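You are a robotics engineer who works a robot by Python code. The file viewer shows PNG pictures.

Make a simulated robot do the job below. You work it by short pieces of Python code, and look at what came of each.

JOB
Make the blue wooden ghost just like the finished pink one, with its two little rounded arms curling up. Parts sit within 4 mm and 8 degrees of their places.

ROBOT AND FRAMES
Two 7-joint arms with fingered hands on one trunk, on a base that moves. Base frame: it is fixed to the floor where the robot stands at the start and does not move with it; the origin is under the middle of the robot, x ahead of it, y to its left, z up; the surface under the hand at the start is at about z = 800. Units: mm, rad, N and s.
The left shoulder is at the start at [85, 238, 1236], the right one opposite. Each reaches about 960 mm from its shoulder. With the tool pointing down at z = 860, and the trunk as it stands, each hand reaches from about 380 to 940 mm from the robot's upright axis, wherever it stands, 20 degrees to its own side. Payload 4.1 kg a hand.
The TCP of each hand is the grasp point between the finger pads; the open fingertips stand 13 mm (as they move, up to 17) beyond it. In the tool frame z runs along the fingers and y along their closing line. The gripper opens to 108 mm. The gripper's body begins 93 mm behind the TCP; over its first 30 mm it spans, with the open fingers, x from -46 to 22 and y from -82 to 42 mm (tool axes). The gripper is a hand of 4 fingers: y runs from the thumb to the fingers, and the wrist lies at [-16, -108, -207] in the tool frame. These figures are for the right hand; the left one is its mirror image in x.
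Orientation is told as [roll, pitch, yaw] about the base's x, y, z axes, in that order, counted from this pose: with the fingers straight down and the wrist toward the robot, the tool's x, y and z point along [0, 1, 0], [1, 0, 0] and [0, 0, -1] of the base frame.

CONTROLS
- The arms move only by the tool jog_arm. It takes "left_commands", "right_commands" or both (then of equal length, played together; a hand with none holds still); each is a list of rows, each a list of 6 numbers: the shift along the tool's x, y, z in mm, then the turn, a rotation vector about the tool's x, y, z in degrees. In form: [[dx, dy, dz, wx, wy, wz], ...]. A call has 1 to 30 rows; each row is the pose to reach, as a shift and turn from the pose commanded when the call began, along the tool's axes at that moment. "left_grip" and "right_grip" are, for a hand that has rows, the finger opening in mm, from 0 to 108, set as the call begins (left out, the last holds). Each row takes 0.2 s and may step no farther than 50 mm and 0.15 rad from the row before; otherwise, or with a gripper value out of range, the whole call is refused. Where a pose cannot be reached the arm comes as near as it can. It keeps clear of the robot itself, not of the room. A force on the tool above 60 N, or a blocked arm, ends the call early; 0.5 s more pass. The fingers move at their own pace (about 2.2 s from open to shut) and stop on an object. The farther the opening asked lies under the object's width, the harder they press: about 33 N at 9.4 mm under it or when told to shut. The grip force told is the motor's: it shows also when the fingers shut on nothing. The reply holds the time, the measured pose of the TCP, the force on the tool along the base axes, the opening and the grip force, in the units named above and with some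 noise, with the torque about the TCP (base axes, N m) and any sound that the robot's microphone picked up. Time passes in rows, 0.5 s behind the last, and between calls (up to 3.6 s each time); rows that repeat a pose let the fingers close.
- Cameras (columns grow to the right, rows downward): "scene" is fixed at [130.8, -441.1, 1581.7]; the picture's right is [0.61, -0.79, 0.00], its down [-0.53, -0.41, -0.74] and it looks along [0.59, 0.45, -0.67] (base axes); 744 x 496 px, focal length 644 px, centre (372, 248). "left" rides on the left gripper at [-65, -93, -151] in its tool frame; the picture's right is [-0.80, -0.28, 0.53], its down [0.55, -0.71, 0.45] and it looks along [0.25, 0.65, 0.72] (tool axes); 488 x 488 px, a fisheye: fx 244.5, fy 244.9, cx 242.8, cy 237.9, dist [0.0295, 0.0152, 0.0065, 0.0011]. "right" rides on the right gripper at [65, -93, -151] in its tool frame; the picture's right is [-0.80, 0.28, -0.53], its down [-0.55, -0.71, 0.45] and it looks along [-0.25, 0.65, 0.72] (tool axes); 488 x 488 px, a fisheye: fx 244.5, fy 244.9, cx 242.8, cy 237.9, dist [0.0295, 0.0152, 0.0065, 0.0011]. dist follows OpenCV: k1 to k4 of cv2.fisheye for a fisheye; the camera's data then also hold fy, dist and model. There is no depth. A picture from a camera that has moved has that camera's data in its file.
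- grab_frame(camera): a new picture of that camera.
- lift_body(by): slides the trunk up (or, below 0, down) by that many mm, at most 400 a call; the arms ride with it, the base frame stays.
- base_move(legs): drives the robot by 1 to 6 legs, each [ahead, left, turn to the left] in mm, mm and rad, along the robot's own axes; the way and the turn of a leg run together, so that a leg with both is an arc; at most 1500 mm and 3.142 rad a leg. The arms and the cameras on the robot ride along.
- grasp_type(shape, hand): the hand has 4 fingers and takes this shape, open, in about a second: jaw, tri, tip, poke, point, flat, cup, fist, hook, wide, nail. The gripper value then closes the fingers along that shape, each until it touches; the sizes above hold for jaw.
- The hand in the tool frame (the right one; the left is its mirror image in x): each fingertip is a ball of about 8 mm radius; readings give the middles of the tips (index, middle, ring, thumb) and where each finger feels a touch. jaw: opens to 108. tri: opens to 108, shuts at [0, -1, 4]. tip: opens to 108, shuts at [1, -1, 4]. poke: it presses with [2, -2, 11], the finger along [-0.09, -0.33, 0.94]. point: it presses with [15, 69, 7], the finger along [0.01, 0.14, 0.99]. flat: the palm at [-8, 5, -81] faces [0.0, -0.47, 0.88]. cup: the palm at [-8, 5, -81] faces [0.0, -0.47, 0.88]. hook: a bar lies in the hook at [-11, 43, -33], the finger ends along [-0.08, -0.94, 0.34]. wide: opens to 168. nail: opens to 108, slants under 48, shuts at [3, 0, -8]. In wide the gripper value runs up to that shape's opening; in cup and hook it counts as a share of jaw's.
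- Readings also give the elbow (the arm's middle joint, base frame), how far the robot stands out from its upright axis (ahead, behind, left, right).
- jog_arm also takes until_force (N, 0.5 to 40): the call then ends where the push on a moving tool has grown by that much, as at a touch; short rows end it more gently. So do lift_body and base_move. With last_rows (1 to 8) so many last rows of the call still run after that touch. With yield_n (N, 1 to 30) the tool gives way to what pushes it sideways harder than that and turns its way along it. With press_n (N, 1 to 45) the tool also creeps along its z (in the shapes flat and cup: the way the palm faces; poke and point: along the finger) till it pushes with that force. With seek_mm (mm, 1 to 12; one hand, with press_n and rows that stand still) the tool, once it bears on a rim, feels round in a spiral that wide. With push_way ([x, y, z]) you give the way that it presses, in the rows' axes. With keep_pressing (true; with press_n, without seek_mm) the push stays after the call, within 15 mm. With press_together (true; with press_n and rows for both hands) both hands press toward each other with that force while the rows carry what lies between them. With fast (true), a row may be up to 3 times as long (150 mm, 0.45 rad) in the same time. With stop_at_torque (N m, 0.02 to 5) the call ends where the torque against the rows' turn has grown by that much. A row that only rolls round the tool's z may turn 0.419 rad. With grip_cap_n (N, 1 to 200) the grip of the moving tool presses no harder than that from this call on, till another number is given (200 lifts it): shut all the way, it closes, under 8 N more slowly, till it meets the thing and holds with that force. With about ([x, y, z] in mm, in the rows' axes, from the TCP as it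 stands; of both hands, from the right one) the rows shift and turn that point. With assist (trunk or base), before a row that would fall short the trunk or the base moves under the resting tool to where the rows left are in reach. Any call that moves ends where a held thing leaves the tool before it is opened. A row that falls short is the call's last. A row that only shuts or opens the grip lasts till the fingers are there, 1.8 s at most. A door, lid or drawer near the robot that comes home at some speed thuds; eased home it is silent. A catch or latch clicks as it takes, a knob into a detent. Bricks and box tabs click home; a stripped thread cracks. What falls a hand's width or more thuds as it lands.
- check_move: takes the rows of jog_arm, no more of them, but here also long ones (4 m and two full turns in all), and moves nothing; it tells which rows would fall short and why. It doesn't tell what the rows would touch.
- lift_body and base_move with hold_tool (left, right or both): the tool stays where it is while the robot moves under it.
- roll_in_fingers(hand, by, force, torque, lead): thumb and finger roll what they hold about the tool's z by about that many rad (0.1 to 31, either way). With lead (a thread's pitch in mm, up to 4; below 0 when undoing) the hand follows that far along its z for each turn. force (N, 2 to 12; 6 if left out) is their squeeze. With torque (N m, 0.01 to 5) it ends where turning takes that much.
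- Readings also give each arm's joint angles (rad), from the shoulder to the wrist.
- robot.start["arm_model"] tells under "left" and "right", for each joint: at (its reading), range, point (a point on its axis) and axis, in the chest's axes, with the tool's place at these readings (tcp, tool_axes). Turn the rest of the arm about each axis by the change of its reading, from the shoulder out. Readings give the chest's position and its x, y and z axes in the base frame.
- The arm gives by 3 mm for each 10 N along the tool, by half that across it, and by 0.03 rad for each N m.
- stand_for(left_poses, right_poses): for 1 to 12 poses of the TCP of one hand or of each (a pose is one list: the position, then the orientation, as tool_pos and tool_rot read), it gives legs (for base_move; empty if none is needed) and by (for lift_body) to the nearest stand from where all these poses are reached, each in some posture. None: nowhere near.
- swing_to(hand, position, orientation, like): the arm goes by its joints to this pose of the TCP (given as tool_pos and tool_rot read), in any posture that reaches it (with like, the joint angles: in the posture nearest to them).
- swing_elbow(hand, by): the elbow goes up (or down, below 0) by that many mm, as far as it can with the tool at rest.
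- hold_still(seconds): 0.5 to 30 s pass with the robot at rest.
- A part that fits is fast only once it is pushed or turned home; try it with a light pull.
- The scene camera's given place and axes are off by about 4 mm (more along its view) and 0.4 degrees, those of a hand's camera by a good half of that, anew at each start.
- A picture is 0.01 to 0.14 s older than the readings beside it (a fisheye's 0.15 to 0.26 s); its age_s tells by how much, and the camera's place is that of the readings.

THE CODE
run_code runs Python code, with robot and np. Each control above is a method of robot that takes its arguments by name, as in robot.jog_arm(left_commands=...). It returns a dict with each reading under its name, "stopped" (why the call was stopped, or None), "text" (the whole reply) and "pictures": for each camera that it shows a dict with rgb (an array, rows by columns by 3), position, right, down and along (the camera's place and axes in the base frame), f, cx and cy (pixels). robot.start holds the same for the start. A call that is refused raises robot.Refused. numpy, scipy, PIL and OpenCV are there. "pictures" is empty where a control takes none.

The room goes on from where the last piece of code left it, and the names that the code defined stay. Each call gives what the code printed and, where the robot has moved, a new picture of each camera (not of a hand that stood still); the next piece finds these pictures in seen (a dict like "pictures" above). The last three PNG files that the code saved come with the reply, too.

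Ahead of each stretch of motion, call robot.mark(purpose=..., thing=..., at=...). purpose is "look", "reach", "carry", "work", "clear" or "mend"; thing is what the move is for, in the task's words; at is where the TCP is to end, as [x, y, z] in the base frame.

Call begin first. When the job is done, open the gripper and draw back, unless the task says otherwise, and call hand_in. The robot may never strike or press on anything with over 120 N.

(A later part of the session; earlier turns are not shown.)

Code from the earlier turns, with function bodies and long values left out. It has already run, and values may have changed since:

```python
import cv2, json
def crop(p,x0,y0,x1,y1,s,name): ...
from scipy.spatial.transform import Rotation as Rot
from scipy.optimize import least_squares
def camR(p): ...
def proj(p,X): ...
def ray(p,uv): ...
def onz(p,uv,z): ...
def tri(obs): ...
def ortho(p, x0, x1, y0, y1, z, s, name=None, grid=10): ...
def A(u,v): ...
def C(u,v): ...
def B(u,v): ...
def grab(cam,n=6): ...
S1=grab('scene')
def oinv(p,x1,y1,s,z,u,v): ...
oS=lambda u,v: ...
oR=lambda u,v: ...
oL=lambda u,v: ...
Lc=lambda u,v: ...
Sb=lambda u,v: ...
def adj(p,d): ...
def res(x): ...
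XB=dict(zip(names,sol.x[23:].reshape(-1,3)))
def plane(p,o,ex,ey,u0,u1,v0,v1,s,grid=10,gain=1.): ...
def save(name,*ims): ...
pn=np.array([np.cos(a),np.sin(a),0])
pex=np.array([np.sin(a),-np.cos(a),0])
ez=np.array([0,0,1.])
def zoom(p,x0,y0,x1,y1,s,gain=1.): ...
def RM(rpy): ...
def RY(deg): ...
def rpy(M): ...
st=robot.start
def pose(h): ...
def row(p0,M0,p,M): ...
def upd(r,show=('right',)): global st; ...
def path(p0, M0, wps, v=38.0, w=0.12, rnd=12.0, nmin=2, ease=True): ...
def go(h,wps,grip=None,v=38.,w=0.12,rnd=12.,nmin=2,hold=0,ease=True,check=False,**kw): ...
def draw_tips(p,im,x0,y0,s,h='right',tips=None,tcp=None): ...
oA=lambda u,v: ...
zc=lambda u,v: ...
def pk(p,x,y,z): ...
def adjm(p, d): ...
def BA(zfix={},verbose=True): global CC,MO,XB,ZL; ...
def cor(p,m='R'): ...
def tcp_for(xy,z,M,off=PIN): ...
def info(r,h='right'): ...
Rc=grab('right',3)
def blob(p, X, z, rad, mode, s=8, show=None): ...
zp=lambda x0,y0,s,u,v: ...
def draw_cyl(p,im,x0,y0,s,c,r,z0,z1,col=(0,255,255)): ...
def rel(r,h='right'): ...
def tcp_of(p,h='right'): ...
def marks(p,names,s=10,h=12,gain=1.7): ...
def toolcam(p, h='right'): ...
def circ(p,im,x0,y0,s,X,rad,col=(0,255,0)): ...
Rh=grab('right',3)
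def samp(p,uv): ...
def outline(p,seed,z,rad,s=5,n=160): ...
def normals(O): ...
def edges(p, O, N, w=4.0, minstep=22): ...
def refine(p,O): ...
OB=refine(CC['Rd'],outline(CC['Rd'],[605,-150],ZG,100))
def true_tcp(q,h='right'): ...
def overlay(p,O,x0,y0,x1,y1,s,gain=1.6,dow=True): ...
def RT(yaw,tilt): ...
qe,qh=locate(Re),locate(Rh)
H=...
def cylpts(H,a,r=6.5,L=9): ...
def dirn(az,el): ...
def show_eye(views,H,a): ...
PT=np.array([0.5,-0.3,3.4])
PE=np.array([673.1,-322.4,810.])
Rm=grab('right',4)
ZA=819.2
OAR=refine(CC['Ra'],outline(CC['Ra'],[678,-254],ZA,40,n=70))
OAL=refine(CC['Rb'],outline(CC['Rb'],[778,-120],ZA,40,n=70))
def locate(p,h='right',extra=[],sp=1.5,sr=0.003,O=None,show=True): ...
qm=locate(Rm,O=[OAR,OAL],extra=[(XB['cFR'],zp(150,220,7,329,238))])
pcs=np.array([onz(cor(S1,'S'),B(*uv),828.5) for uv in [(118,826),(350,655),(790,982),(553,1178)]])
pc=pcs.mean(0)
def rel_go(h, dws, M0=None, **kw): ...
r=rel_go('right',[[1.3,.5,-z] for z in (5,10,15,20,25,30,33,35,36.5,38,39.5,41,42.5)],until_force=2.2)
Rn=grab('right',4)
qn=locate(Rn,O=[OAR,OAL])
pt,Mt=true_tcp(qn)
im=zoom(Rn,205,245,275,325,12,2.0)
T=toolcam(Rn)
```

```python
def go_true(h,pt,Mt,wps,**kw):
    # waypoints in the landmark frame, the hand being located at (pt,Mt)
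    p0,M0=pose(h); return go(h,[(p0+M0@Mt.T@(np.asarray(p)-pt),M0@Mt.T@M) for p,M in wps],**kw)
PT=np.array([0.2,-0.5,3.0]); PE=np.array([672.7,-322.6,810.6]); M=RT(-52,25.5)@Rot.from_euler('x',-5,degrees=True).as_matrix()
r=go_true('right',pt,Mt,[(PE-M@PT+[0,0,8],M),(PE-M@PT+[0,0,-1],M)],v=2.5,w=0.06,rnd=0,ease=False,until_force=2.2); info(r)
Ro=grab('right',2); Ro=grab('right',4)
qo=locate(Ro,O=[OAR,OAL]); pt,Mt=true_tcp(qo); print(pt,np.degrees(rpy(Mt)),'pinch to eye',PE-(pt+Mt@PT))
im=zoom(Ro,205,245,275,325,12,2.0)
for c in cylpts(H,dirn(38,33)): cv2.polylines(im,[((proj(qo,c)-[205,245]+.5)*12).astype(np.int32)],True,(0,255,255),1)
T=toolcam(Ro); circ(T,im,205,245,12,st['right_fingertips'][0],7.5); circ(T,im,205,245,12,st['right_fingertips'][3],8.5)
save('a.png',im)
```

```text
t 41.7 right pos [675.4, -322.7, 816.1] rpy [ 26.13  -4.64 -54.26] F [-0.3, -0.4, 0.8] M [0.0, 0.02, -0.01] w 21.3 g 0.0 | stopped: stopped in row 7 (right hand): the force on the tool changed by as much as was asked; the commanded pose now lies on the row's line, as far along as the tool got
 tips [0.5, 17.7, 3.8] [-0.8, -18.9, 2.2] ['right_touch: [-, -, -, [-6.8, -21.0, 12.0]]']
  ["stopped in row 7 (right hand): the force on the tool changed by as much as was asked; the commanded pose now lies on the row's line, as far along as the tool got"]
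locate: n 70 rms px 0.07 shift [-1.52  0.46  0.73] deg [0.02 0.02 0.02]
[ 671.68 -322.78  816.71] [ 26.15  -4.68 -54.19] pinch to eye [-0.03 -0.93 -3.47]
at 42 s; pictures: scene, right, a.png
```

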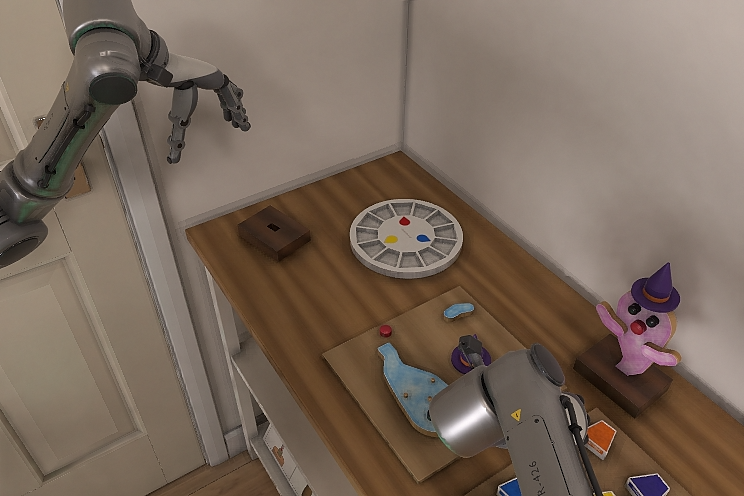

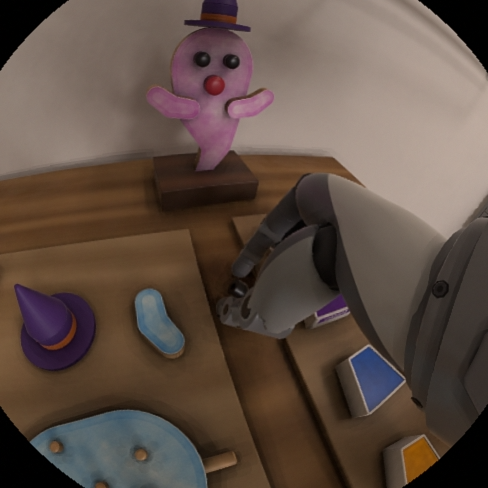

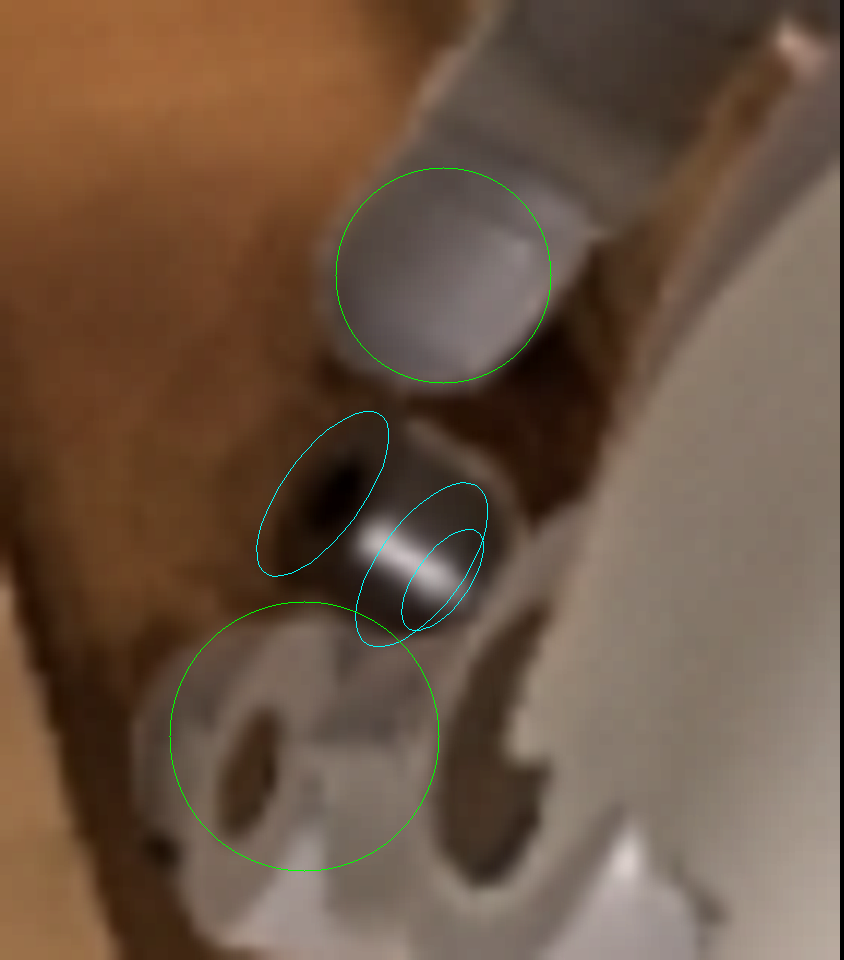

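```python
PT=np.array([1.1,-0.5,3.0]); PE=np.array([672.8,-322.6,811.0]); M=RT(-52,23)@Rot.from_euler('x',3,degrees=True).as_matrix()
r=go_true('right',pt,Mt,[(PE-M@PT+[0,0,1.5],M),(PE-M@PT+[0,0,-2],M)],v=1.2,w=0.05,rnd=0,ease=False,until_force=2.2); info(r)
def chk(x0=205,y0=245,O=None):
    p=grab('right',2); p=grab('right',4)
    q=locate(p,O=O); pt,Mt=true_tcp(q); print('true',pt,np.degrees(rpy(Mt)))
    im=zoom(p,x0,y0,x0+70,y0+80,12,2.0); T=toolcam(p); circ(T,im,x0,y0,12,st['right_fingertips'][0],7.5); circ(T,im,x0,y0,12,st['right_fingertips'][3],8.5)
    return q,pt,Mt,im
q,pt,Mt,im=chk(O=[OAR,OAL]); print('pinch to eye',PE-(pt+Mt@PT))
for c in cylpts(H,dirn(38,33)): cv2.polylines(im,[((proj(q,c)-[205,245]+.5)*12).astype(np.int32)],True,(0,255,255),1)
save('a.png',im)
```

```text
t 43.3 right pos [675.9, -324.2, 814.8] rpy [ 22.92   2.64 -50.88] F [0.4, 0.5, 1.1] M [0.0, -0.01, -0.03] w 23.3 g 0.1 | stopped: stopped in row 5 (right hand): the force on the tool changed by as much as was asked; the commanded pose now lies on the row's line, as far along as the tool got
 tips [0.5, 17.7, 3.8] [-0.8, -18.9, 2.2] ['right_touch: [[-6.6, 18.8, 12.4], -, -, -]']
  ["stopped in row 5 (right hand): the force on the tool changed by as much as was asked; the commanded pose now lies on the row's line, as far along as the tool got"]
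locate: n 70 rms px 0.09 shift [-2.46 -0.04  0.58] deg [ 0.    0.03 -0.01]
true [ 671.58 -324.96  815.13] [ 22.95   2.73 -50.8 ]
pinch to eye [-0.08  0.51 -1.82]
at 43 s; pictures: scene, right, a.png
```

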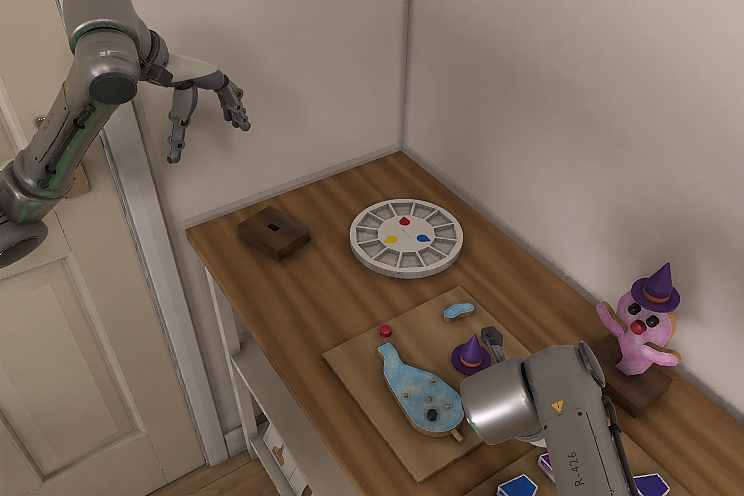

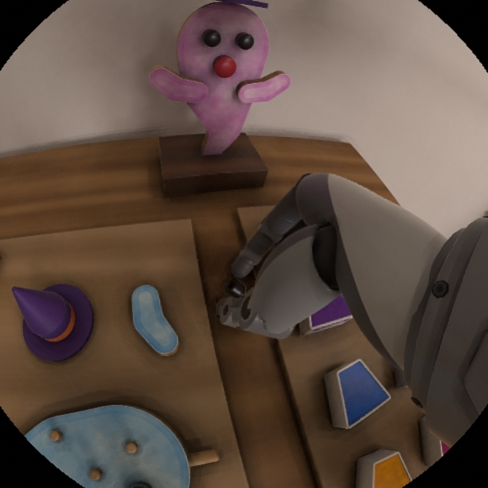

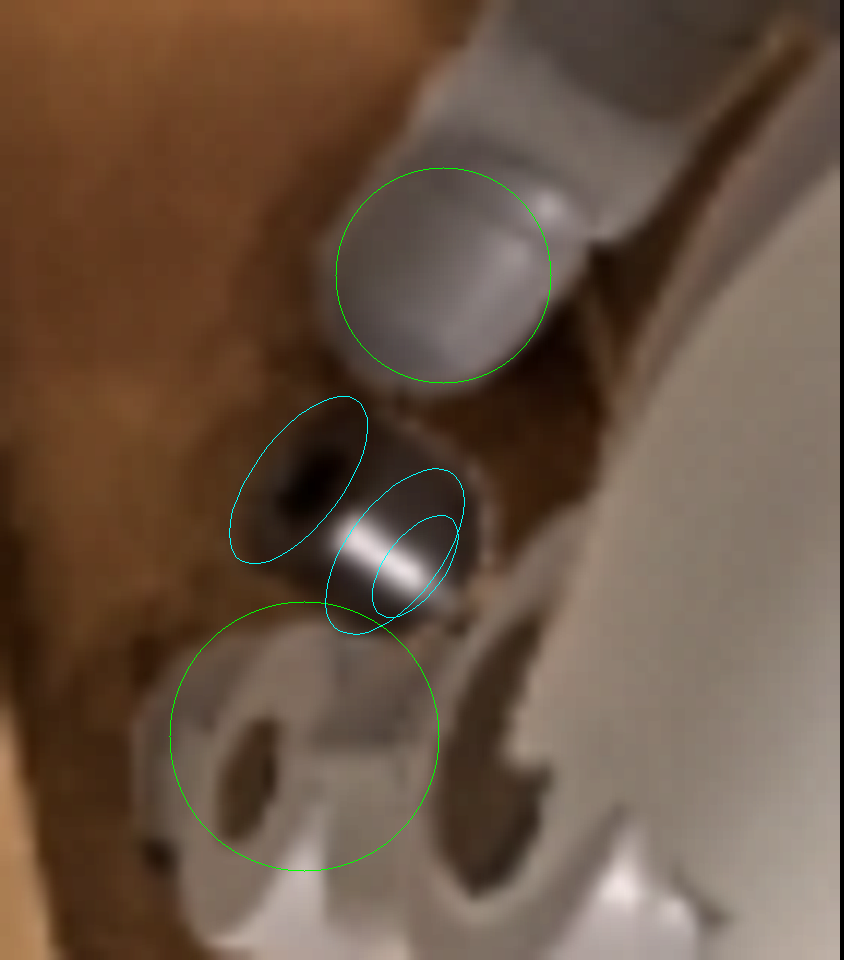

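```python
dv=Mt.T@(dirn(38,0)*.5+[0,0,-1.2]); rows=[list(dv*.6)+[-2,0,0]]+[list(dv)+[-3.2,0,0]]*2
r=upd(robot.jog_arm(right_commands=rows,about=list(PT))); info(r)
r=upd(robot.jog_arm(right_commands=[[0,0,0,0,0,0]]*8,right_grip=0,grip_cap_n=3.5)); info(r)
q,pt,Mt,im=chk(O=[OAR,OAL]); print('pinch to eye',PE-(pt+Mt@PT))
for c in cylpts(H,dirn(38,33)): cv2.polylines(im,[((proj(q,c)-[205,245]+.5)*12).astype(np.int32)],True,(0,255,255),1)
save('a.png',im)
```

```text
t 43.9 right pos [673.4, -325.3, 813.6] rpy [ 22.75   0.   -51.91] F [-0.3, 0.6, 3.2] M [0.03, 0.02, 0.0] w 20.6 g 0.2 | stopped: None
 tips [0.7, 19.4, 5.9] [-0.8, -18.9, 2.2] ['right_touch: [[-6.1, 20.2, 12.5], -, -, [-6.5, -20.6, 12.4]]']
  []
t 45.7 right pos [673.3, -325.0, 813.6] rpy [ 22.75   0.06 -51.91] F [-1.0, -0.1, 3.2] M [0.07, 0.06, 0.06] w 7.4 g 3.6 | stopped: None
 tips [1.3, 9.6, 4.5] [0.5, -15.6, 2.7] ['right_touch: [[0.8, 4.6, 4.7], -, -, [-2.5, -12.3, 7.6]]']
  []
locate: n 70 rms px 0.08 shift [-1.81  0.13  1.52] deg [0.01 0.02 0.05]
true [ 670.7  -324.43  814.99] [ 22.87   0.15 -51.88]
pinch to eye [ 0.7   0.09 -1.65]
at 46 s; pictures: scene, right, a.png
```

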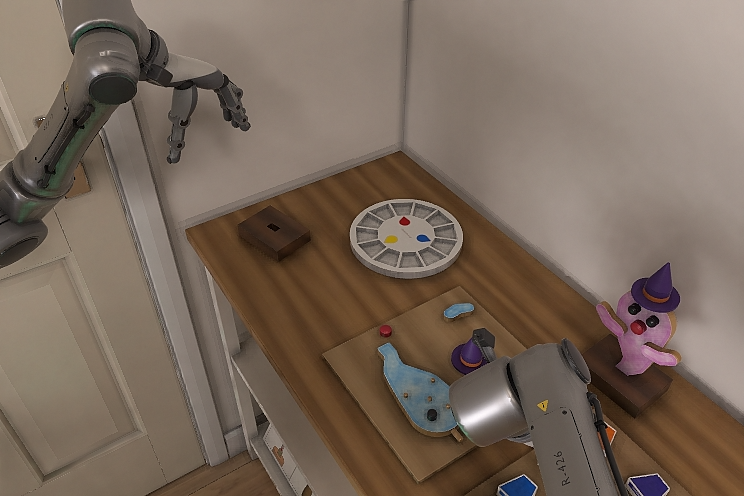

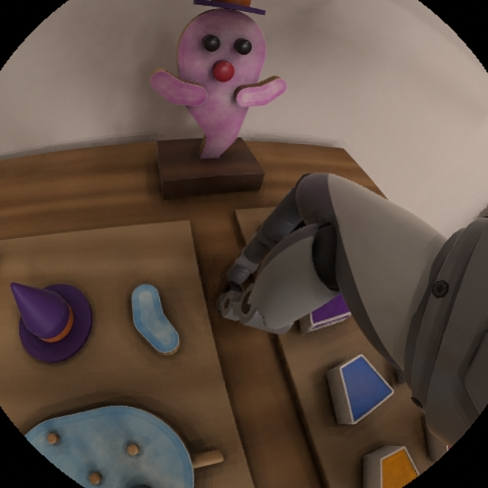

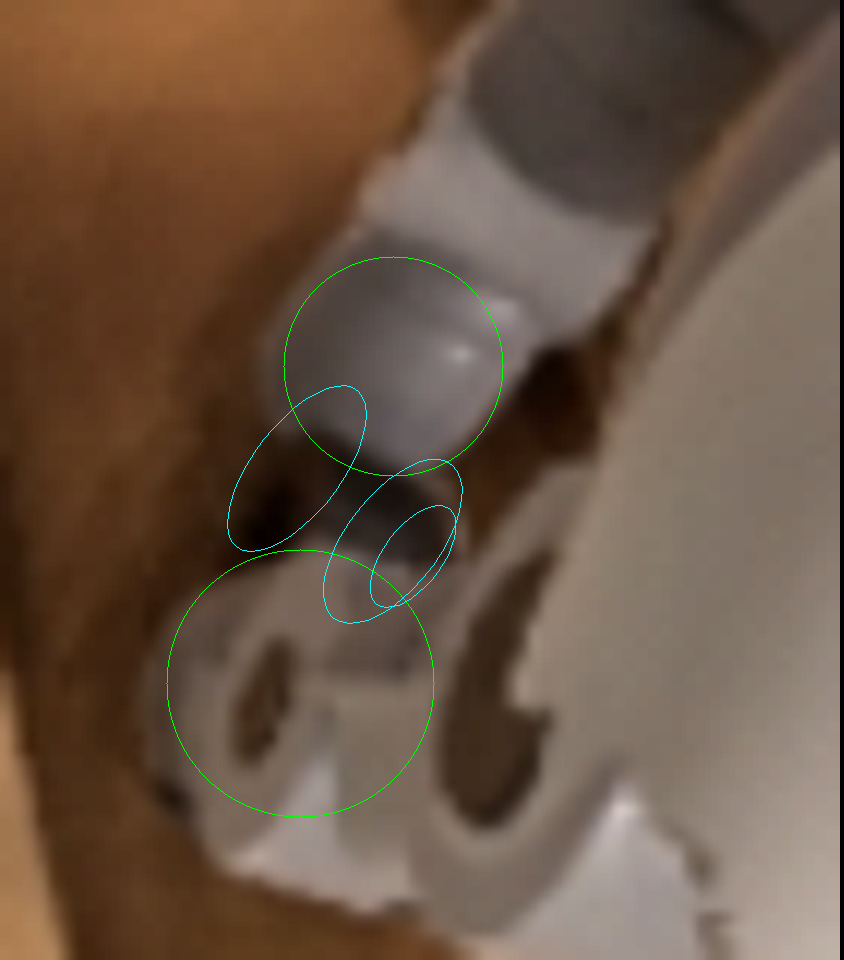

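```python
r=rel_go('right',[[0,0,z] for z in (1.5,4,8,12)]); info(r)
q,pt,Mt,im=chk(O=[OAR,OAL])
T=toolcam(q); Mq=RT(-52,23); aT=Mq.T@dirn(38,33); print(aT)
tp=st['right_fingertips']; mid=(np.array(tp[0])+tp[3])/2+[1,0,0]
for c in cylpts(mid+3*aT+[0,0,1],aT): cv2.polylines(im,[((proj(T,c)-[205,245]+.5)*12).astype(np.int32)],True,(0,255,255),1)
save('a.png',im,zoom(q,205,245,275,325,12,2.4))
```

```text
t 47.0 right pos [674.8, -324.3, 825.4] rpy [ 22.75   0.06 -51.91] F [0.3, 0.0, -0.4] M [0.02, 0.0, 0.0] w 7.7 g 3.3 | stopped: None
 tips [1.6, 9.7, 4.6] [0.3, -15.8, 3.6] ['right_touch: [[1.5, 4.0, 5.8], -, -, [-0.1, -8.5, 5.1]]']
  []
locate: n 70 rms px 0.08 shift [-1.43  1.15  0.17] deg [0.04 0.03 0.03]
true [ 672.05 -324.47  825.27] [ 22.84   0.07 -51.89]
[ 0.98  0.   -0.17]
at 47 s; pictures: scene, right, a.png
```

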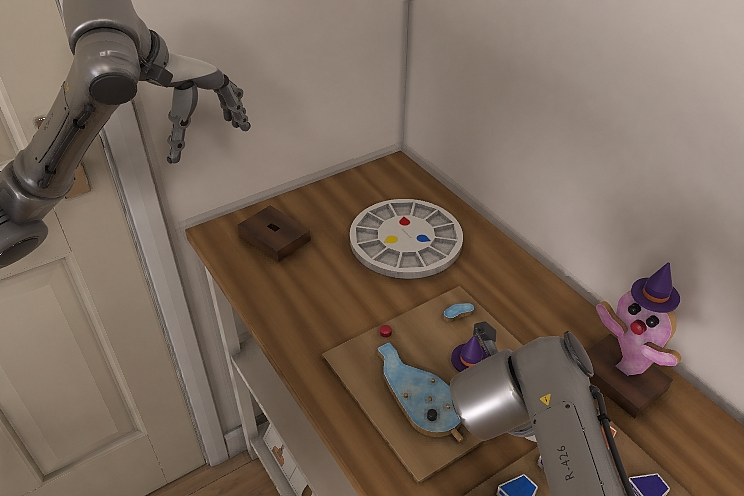

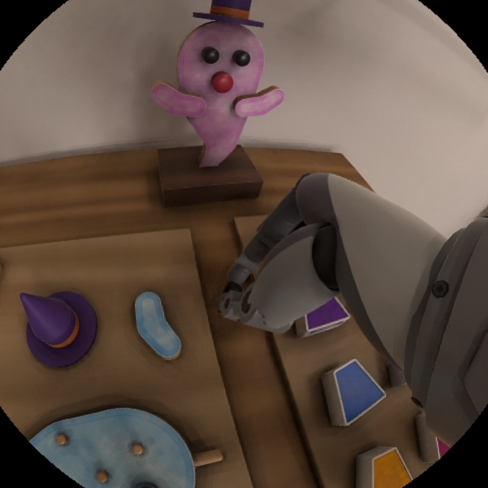

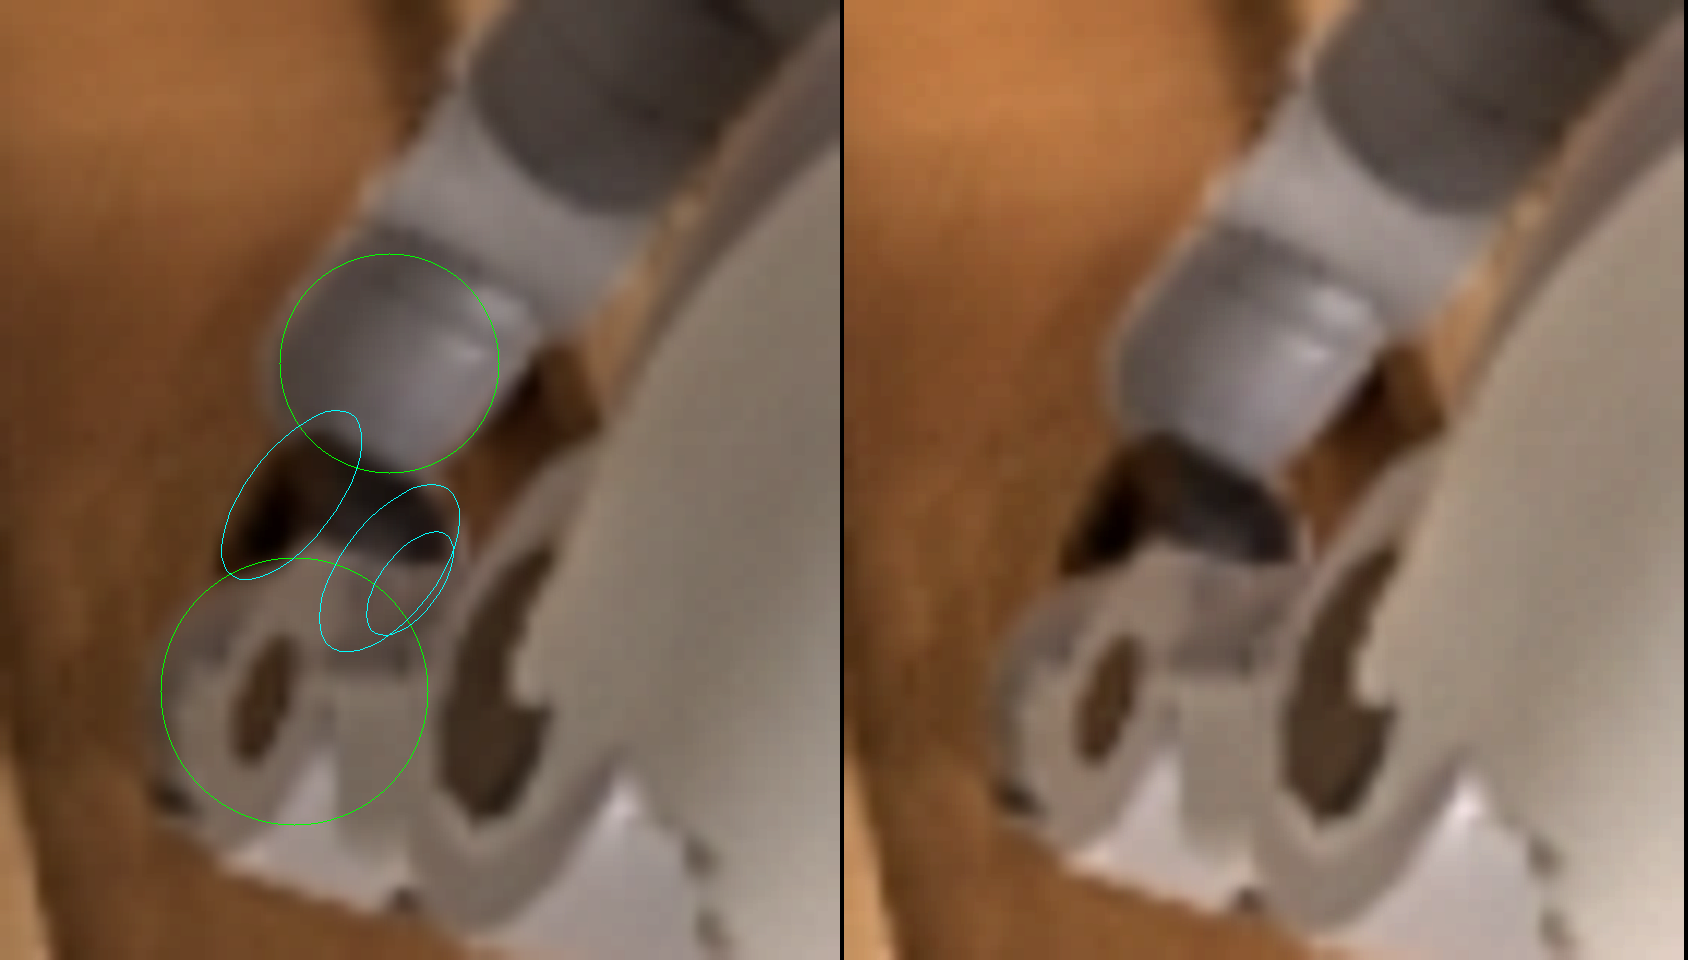

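```python
PT=np.array([1,-2.5,4.3]); MR=RT(-10,-65)@Rot.from_euler('x',0,degrees=True).as_matrix()
MR=Rot.from_rotvec(np.radians(3.5)*dirn(80,0)).as_matrix()@MR
print('camera height over pinch',(MR@(np.array([65,-93,-151.])-PT))[2],'hole dir',MR@aT,'thumb up',(MR@[0,-13,0])[2])
SP=np.array([712,-126,817.5])
wps=[(pt+[-3,6,20],RT(-50,20)),([658,-250,853],RT(-35,0)),([658,-180,855],RT(-22,-25)),([690,-135,852],RT(-13,-52)),(SP-MR@PT+[0,0,22],MR)]
p0,M0=pose('right'); pts=path(p0,M0,wps,30,.11); rows=[row(p0,M0,p,M) for p,M in pts]; print(len(rows),robot.check_move(right_commands=rows+[row(p0,M0,SP-MR@PT,MR)])['text'])
```

```text
camera height over pinch 13.13958103659713 hole dir [ 0.05  0.57 -0.82] thumb up 0.7936310139531394
18 every row is in reach
right fingertips at the last pose, as now bent (base frame): [[724.0, -128.0, 815.0], [721.0, -75.0, 851.0], [720.0, -75.0, 871.0], [699.0, -124.0, 818.0]]
at 47 s; pictures: scene
```

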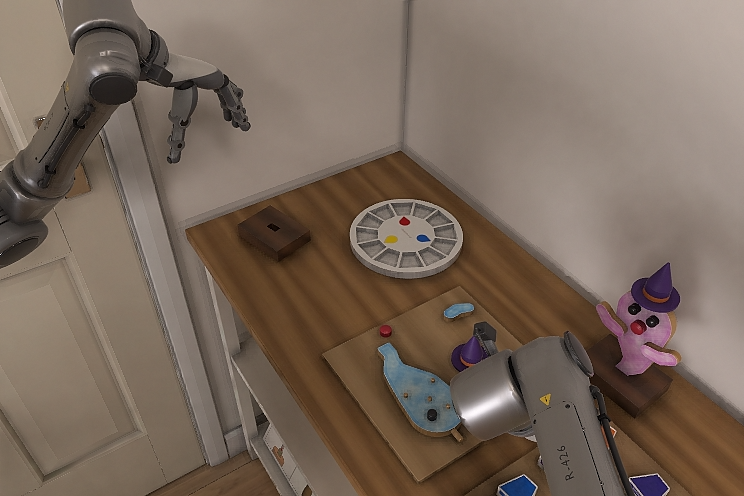

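```python
robot.mark(purpose='mend',thing='dropped black eye',at=(SP-MR@PT).tolist())
r=upd(robot.jog_arm(right_commands=rows)); info(r)
p=grab('right',2); p=grab('right',3); Sx=grab('scene',2)
save('a.png',zoom(p,205,245,275,325,11,2.4),zoom(Sx,330,220,490,380,6,1.3))
```

```text
t 50.2 right pos [675.1, -156.4, 853.1] rpy [-40.11  -0.92 -16.96] F [-0.8, 0.6, -0.7] M [0.0, 0.01, 0.0] w 0.0 g 0.1 | stopped: stopped in row 15 (right hand): the held thing left the tool; the commanded pose is now the measured one
 tips [2.0, 4.4, 4.7] [1.4, -9.9, 2.9] []
  ['stopped in row 15 (right hand): the held thing left the tool; the commanded pose is now the measured one']
at 51 s; pictures: scene, right, a.png
```

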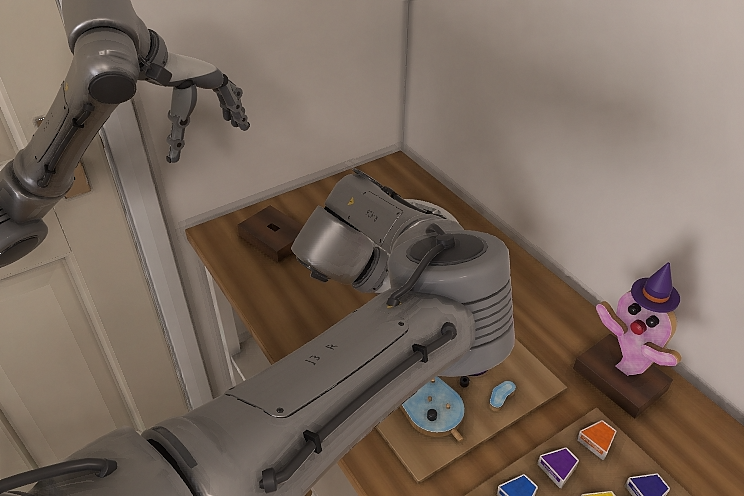

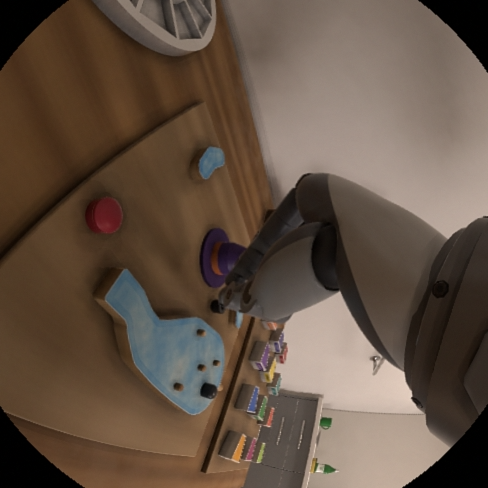

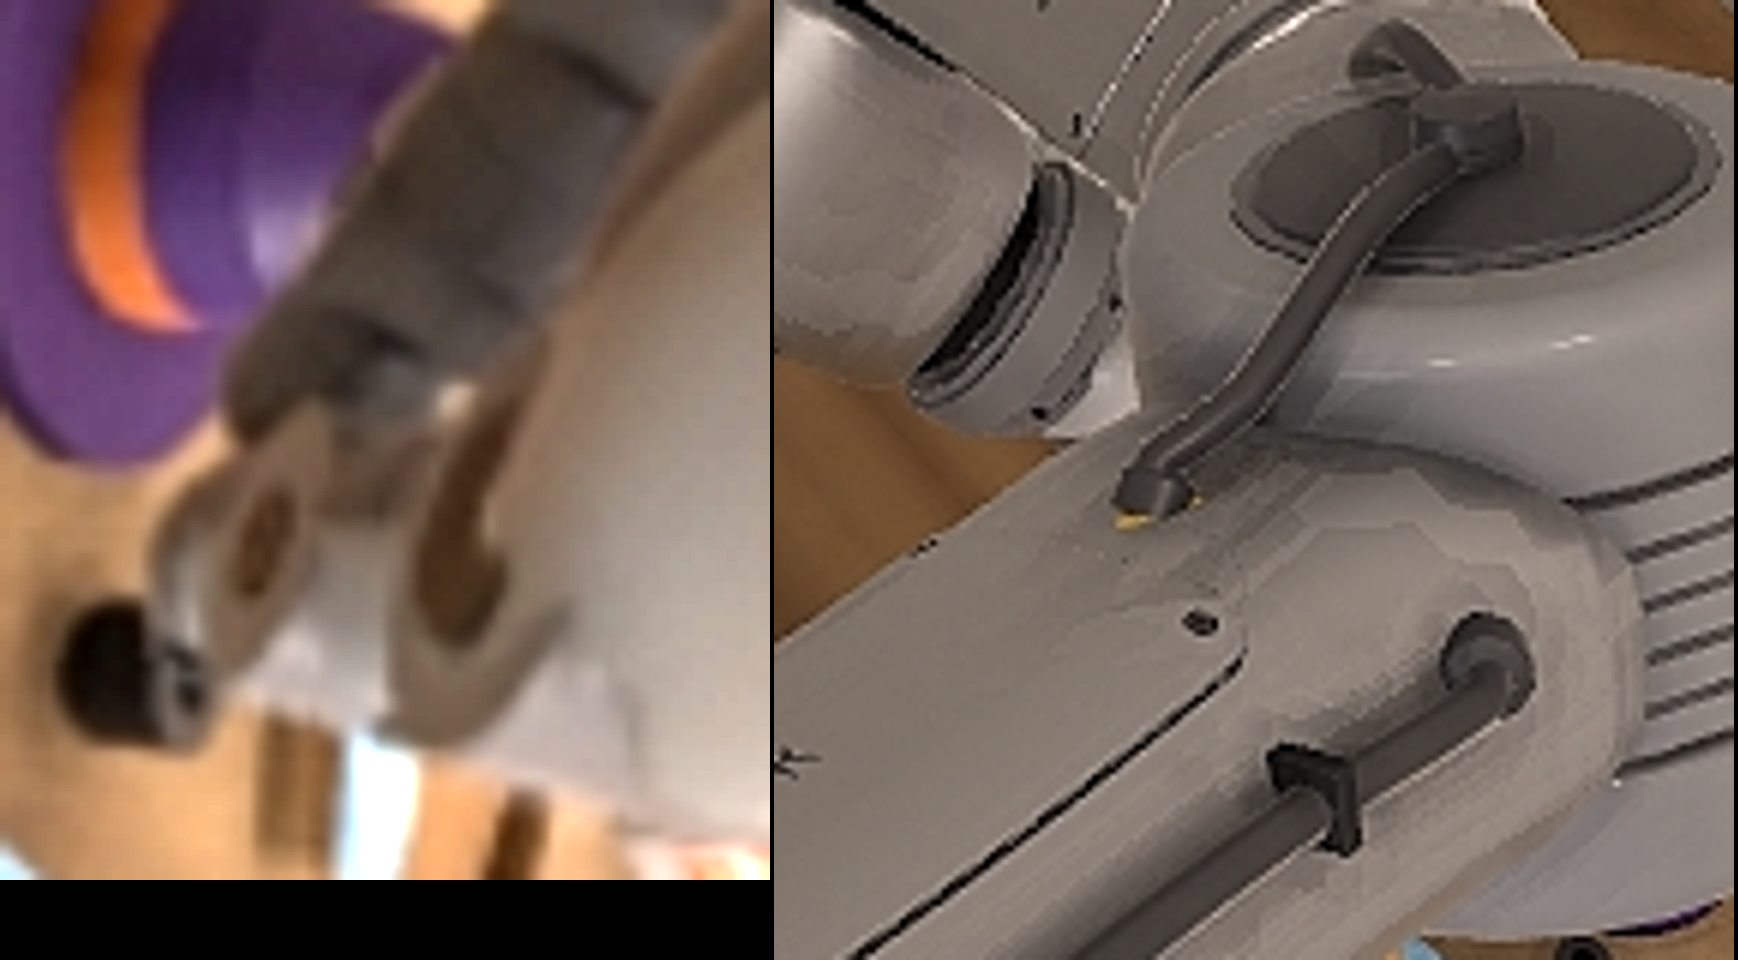

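```python
Rp=grab('right',5); Sp=grab('scene',5); qp=locate(Rp); Spc=cor(Sp,'S')
save('a.png',zoom(Rp,200,285,240,325,16,2.2),zoom(Sp,445,362,485,402,16,2.2))
print(r['right_joint angles'],r['right_elbow'])
```

```text
locate: n 152 rms px 0.12 shift [ 0.37  2.2  -0.2 ] deg [-0.13  0.04  0.09]
[1.393, 0.415, -1.6, 1.199, -2.37, 1.695, -1.915] [471.5, -267.1, 1188.2]
at 51 s; pictures: a.png
```

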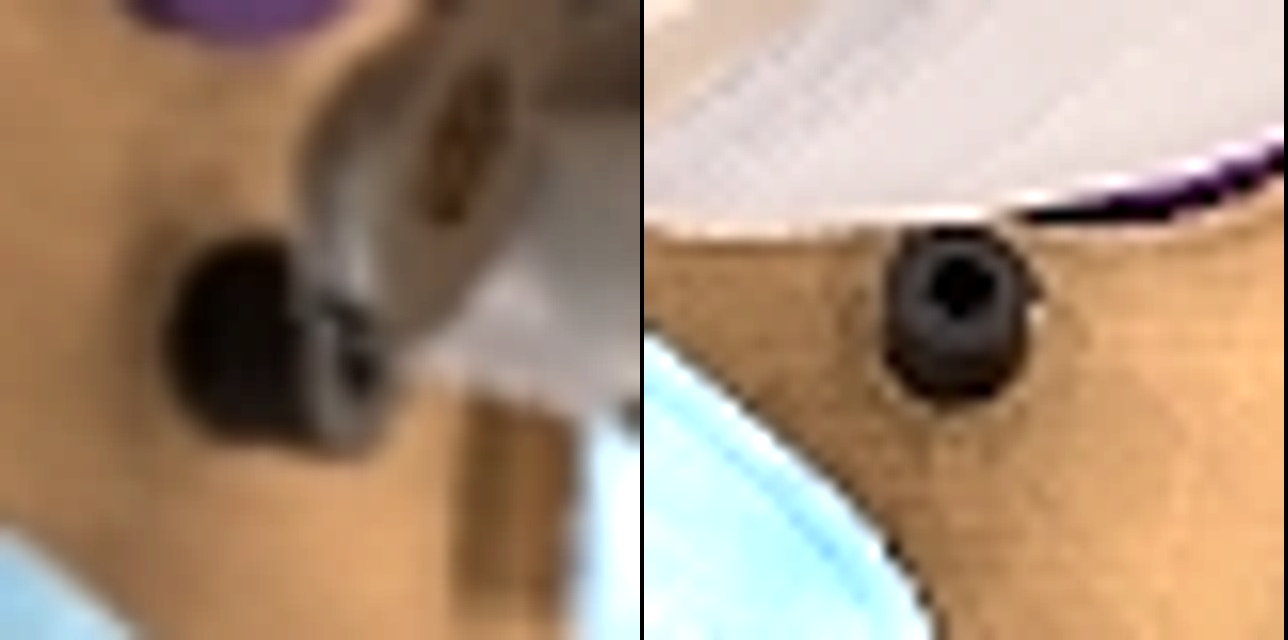

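```python
H2,rr=tri([(qp,zp(200,285,16,352,358)),(Spc,zp(445,362,16,962-644,286))]); print(H2,rr)
save('a.png',*show_eye([qp,Spc],H2,ez))
def onx(p,uv,x):
    d=ray(p,uv); o=p['position']; return o+d*(x-o[0])/d[0]
T=toolcam(Rh)
print('nail: thumb IP pin',onx(T,zp(210,245,12,165,880),11),'outer corner',onx(T,(220,333),11),'MCP pin',onx(T,zp(210,245,12,440,680),13))
T=toolcam(Rc); print('tip: thumb IP pin',onx(T,zp(200,240,9,252,530),10.5))
save('b.png',zoom(Rh,200,170,330,350,6,1.8),zoom(Rc,200,170,330,350,6,1.8))
p0,M0=pose('right')
def test(seq):
    print(robot.check_move(right_commands=[row(p0,M0,p,M) for p,M in seq])['text'].split('\nright fingertips')[0])
E=H2+[0,0,0]
for yaw in (85,100):
    test([([660,-150,900],RT(20,-35)),(E+[0,0,50],RT(yaw,-40)),(E,RT(yaw,-40)),([655,-150,860],RT(60,-20)),([690,30,850],RT(30,45)),([690,30,812],RT(30,45)),([690,30,812],RT(30,-55))])
test([([660,-150,900],RT(-30,-10)),(E+[0,0,50],RT(-70,0)),(E,RT(-70,0)),([655,-150,860],RT(0,-20)),([690,30,850],RT(60,-60)),([690,30,812],RT(60,-60)),([690,30,812],RT(60,10))])
```

```text
[ 665.01 -200.85  818.88] [array([ 0.1, -0.1]), array([-0.,  0.])]
nail: thumb IP pin [ 11.   -40.4  -22.54] outer corner [ 11.   -51.16 -25.89] MCP pin [ 13.   -37.2  -49.04]
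tip: thumb IP pin [ 10.5  -24.28 -16.57]
right hand would fall short: row 7 (row 7: joint 3 at its end (1 is at the shoulder); short by 1.0 mm and 1.047 rad; another posture of the arm reaches the last pose; with assist the robot looks for a place from which the rows are in reach)
right hand would fall short: row 7 (row 7: joint 3 at its end (1 is at the shoulder); short by 2.0 mm and 1.047 rad; another posture of the arm reaches the last pose; with assist the robot looks for a place from which the rows are in reach)
every row is in reach
at 51 s; pictures: scene, a.png, b.png
```

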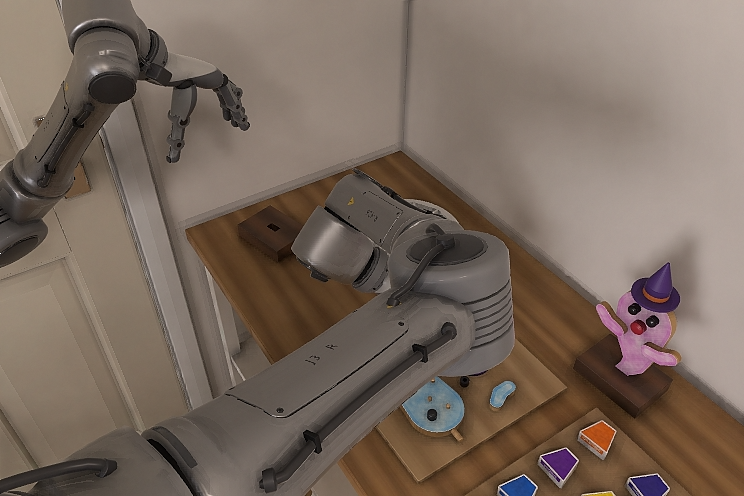

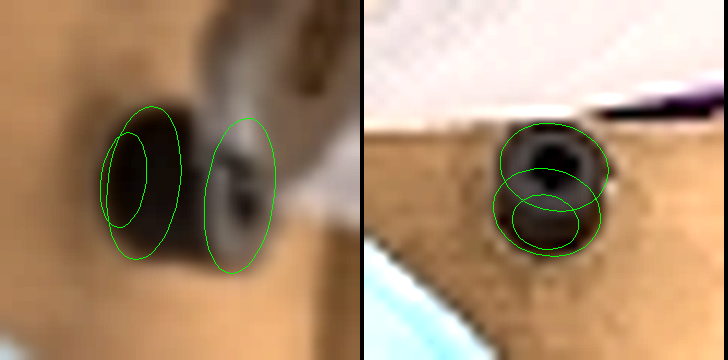

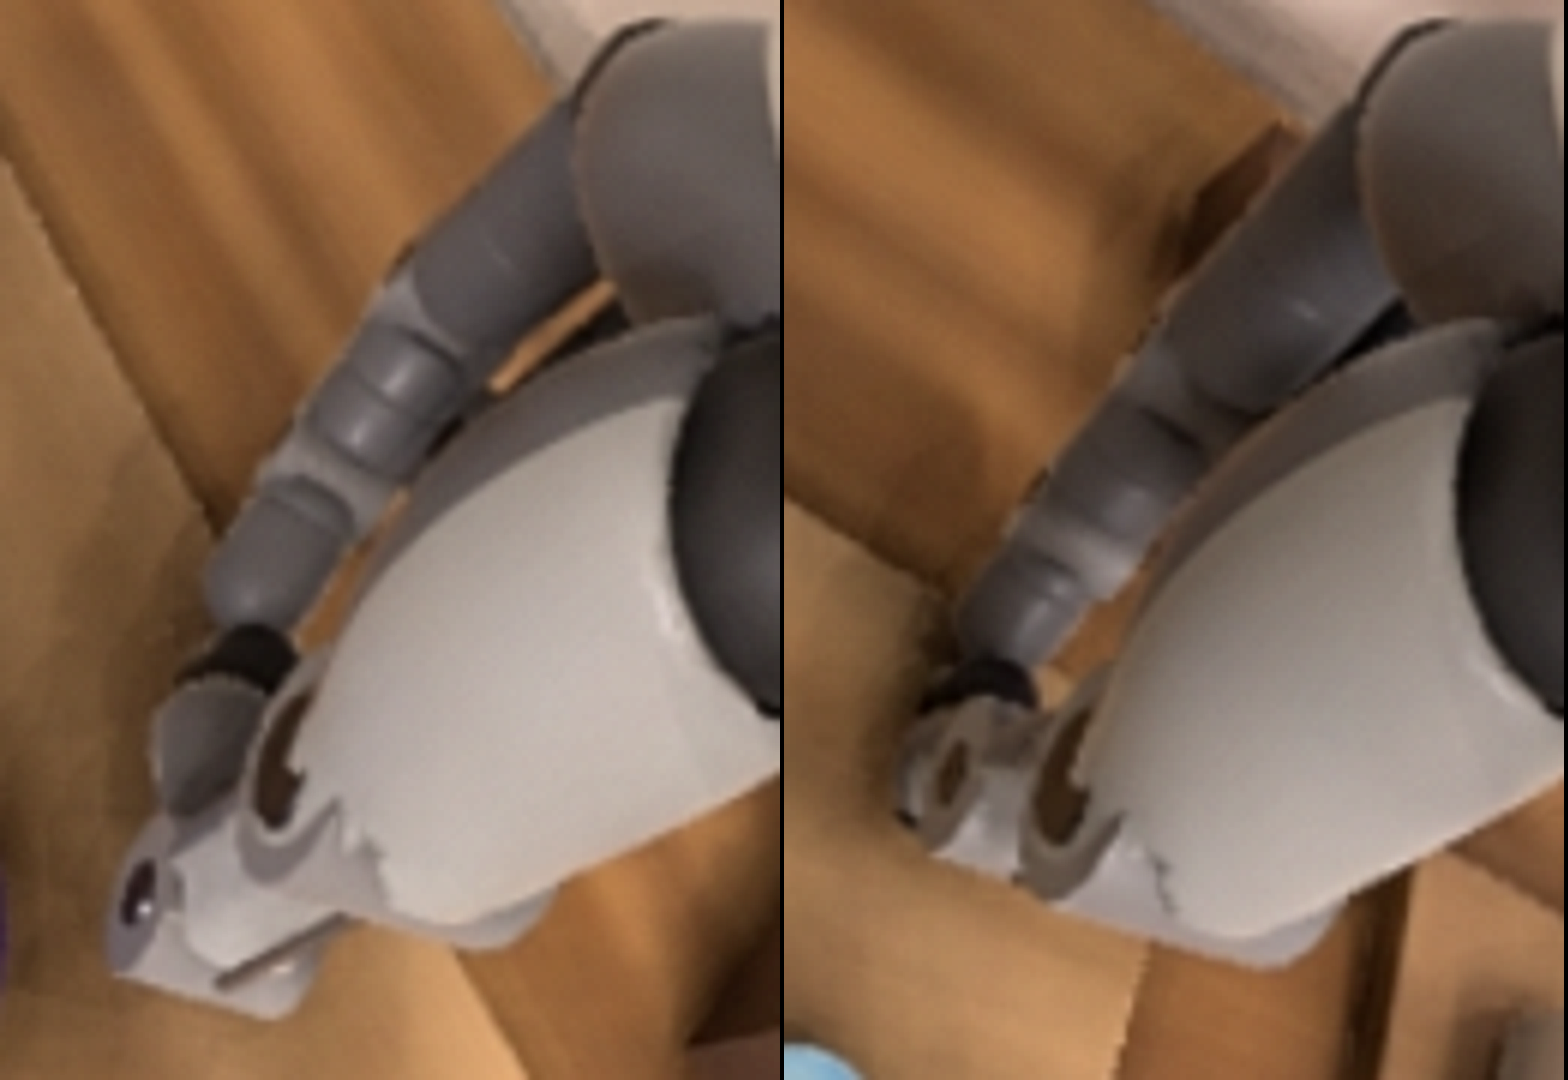

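```python
PT=np.array([1.6,-0.5,3.4]); M=RT(88,-45); PE=np.array([H2[0],H2[1],807.7+9.3])
robot.mark(purpose='mend',thing='dropped black eye',at=(PE-M@PT).tolist())
wps=[([660,-175,868],RT(25,-42)),([660,-198,862],RT(70,-45)),(PE-M@PT+[0,0,22],M)]
go('right',wps,w=0.11,check=True)
r=go('right',wps,w=0.11,grip=22,hold=1); info(r); print(r['right_joint angles'],r['right_elbow'])
q,pt,Mt,im=chk(); print('pinch to eye',PE-(pt+Mt@PT))
save('a.png',*show_eye([q],H2,ez),im)
```

```text
19 every row is in reach
right fingertips at the last pose, as now bent (base frame): [[666.0, -195.0, 836.0], [634.0, -203.0, 884.0], [640.0, -207.0, 903.0], [665.0, -208.0, 838.0]]
t 54.9 right pos [664.8, -201.3, 841.0] rpy [-45.03   0.    87.89] F [-0.3, 0.2, 0.4] M [0.01, 0.01, 0.02] w 20.3 g 0.1 | stopped: None
 tips [-0.4, 17.2, 4.1] [-1.2, -17.9, 3.5] []
  []
[1.248, 1.079, -1.695, 1.738, -2.883, 0.145, -2.887] [368.2, -498.4, 1230.7]
locate: n 155 rms px 0.13 shift [-0.12  3.93 -0.48] deg [-0.05 -0.08 -0.37]
true [ 662.71 -196.51  842.09] [-45.     0.08  87.53]
pinch to eye [  1.05  -3.78 -21.56]
at 55 s; pictures: scene, right, a.png
```

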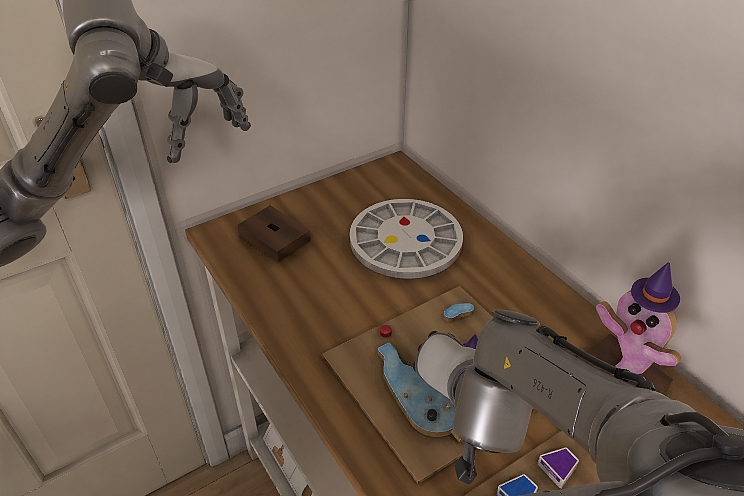

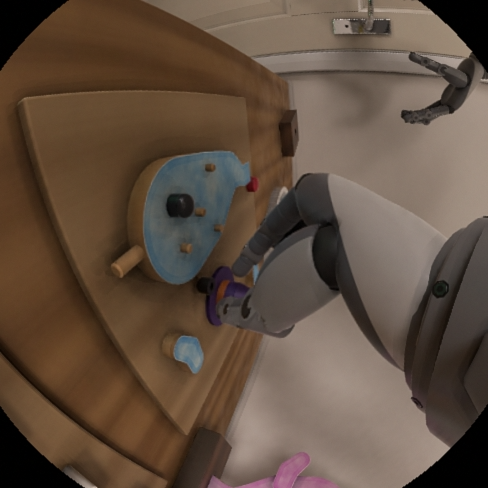

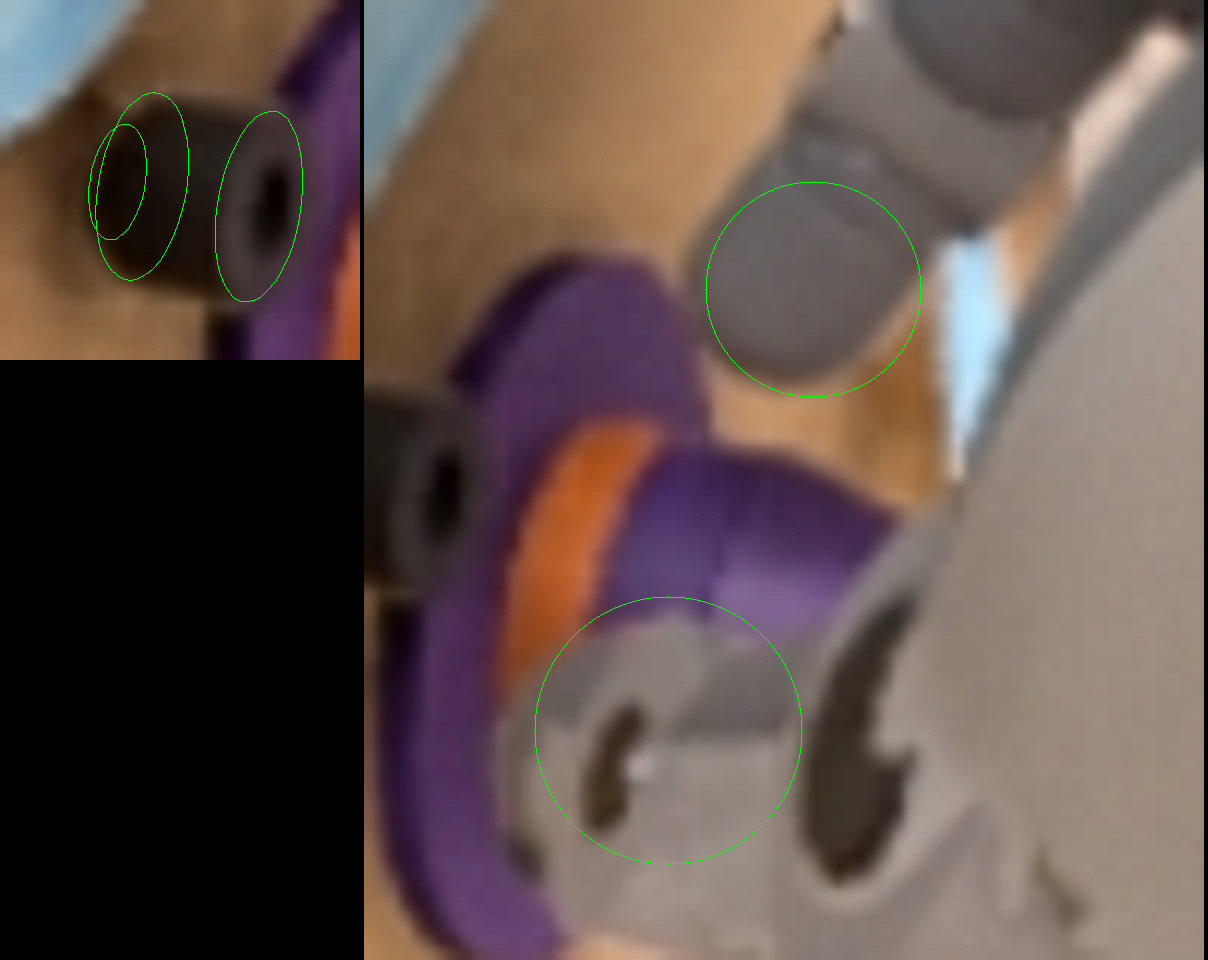

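```python
uv=proj(q,H2-5*ez); x0,y0=int(uv[0])-15,int(uv[1])-15
H3,rr=tri([(qp,zp(200,285,16,348,358)),(q,zp(x0,y0,12,267,207))]); print(H2,H3,rr)
H2=H3; PE=np.array([H2[0],H2[1],807.7+9.3]); d=PE-(pt+Mt@PT); print(d)
r=rel_go('right',[[d[0]*f,d[1]*f,-z] for f,z in ((.5,3),(1,7),(1,12),(1,16),(1,18.5),(1,20),(1,21.5),(1,23),(1,24.5))],M0=Mt,until_force=2.2); info(r)
q,pt,Mt,im=chk(); print('pinch to eye',PE-(pt+Mt@PT))
for c in cylpts(H2,ez): cv2.polylines(im,[((proj(q,c)-[205,245]+.5)*12).astype(np.int32)],True,(0,255,255),1)
save('a.png',im)
```

```text
[ 665.01 -200.85  818.88] [ 665.04 -200.58  818.99] [array([ 0.3, -0.1]), array([-0.3, -0.3])]
[  1.08  -3.51 -21.56]
t 57.3 right pos [663.7, -202.6, 819.6] rpy [-44.92   0.06  87.78] F [-0.4, -0.1, 0.1] M [0.03, -0.01, 0.02] w 20.3 g 0.0 | stopped: stopped in row 9 (right hand): the force on the tool changed by as much as was asked; the commanded pose now lies on the row's line, as far along as the tool got
 tips [-0.4, 17.2, 4.1] [-1.2, -17.9, 3.5] ['right_touch: [[2.9, 20.0, 13.8], -, -, -]']
  ["stopped in row 9 (right hand): the force on the tool changed by as much as was asked; the commanded pose now lies on the row's line, as far along as the tool got"]
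locate: n 150 rms px 0.16 shift [-0.26  3.12  0.59] deg [-0.   -0.04  0.02]
true [ 662.79 -199.65  820.45] [-44.95   0.05  87.73]
pinch to eye [ 1.   -0.38  0.08]
at 57 s; pictures: scene, right, a.png
```

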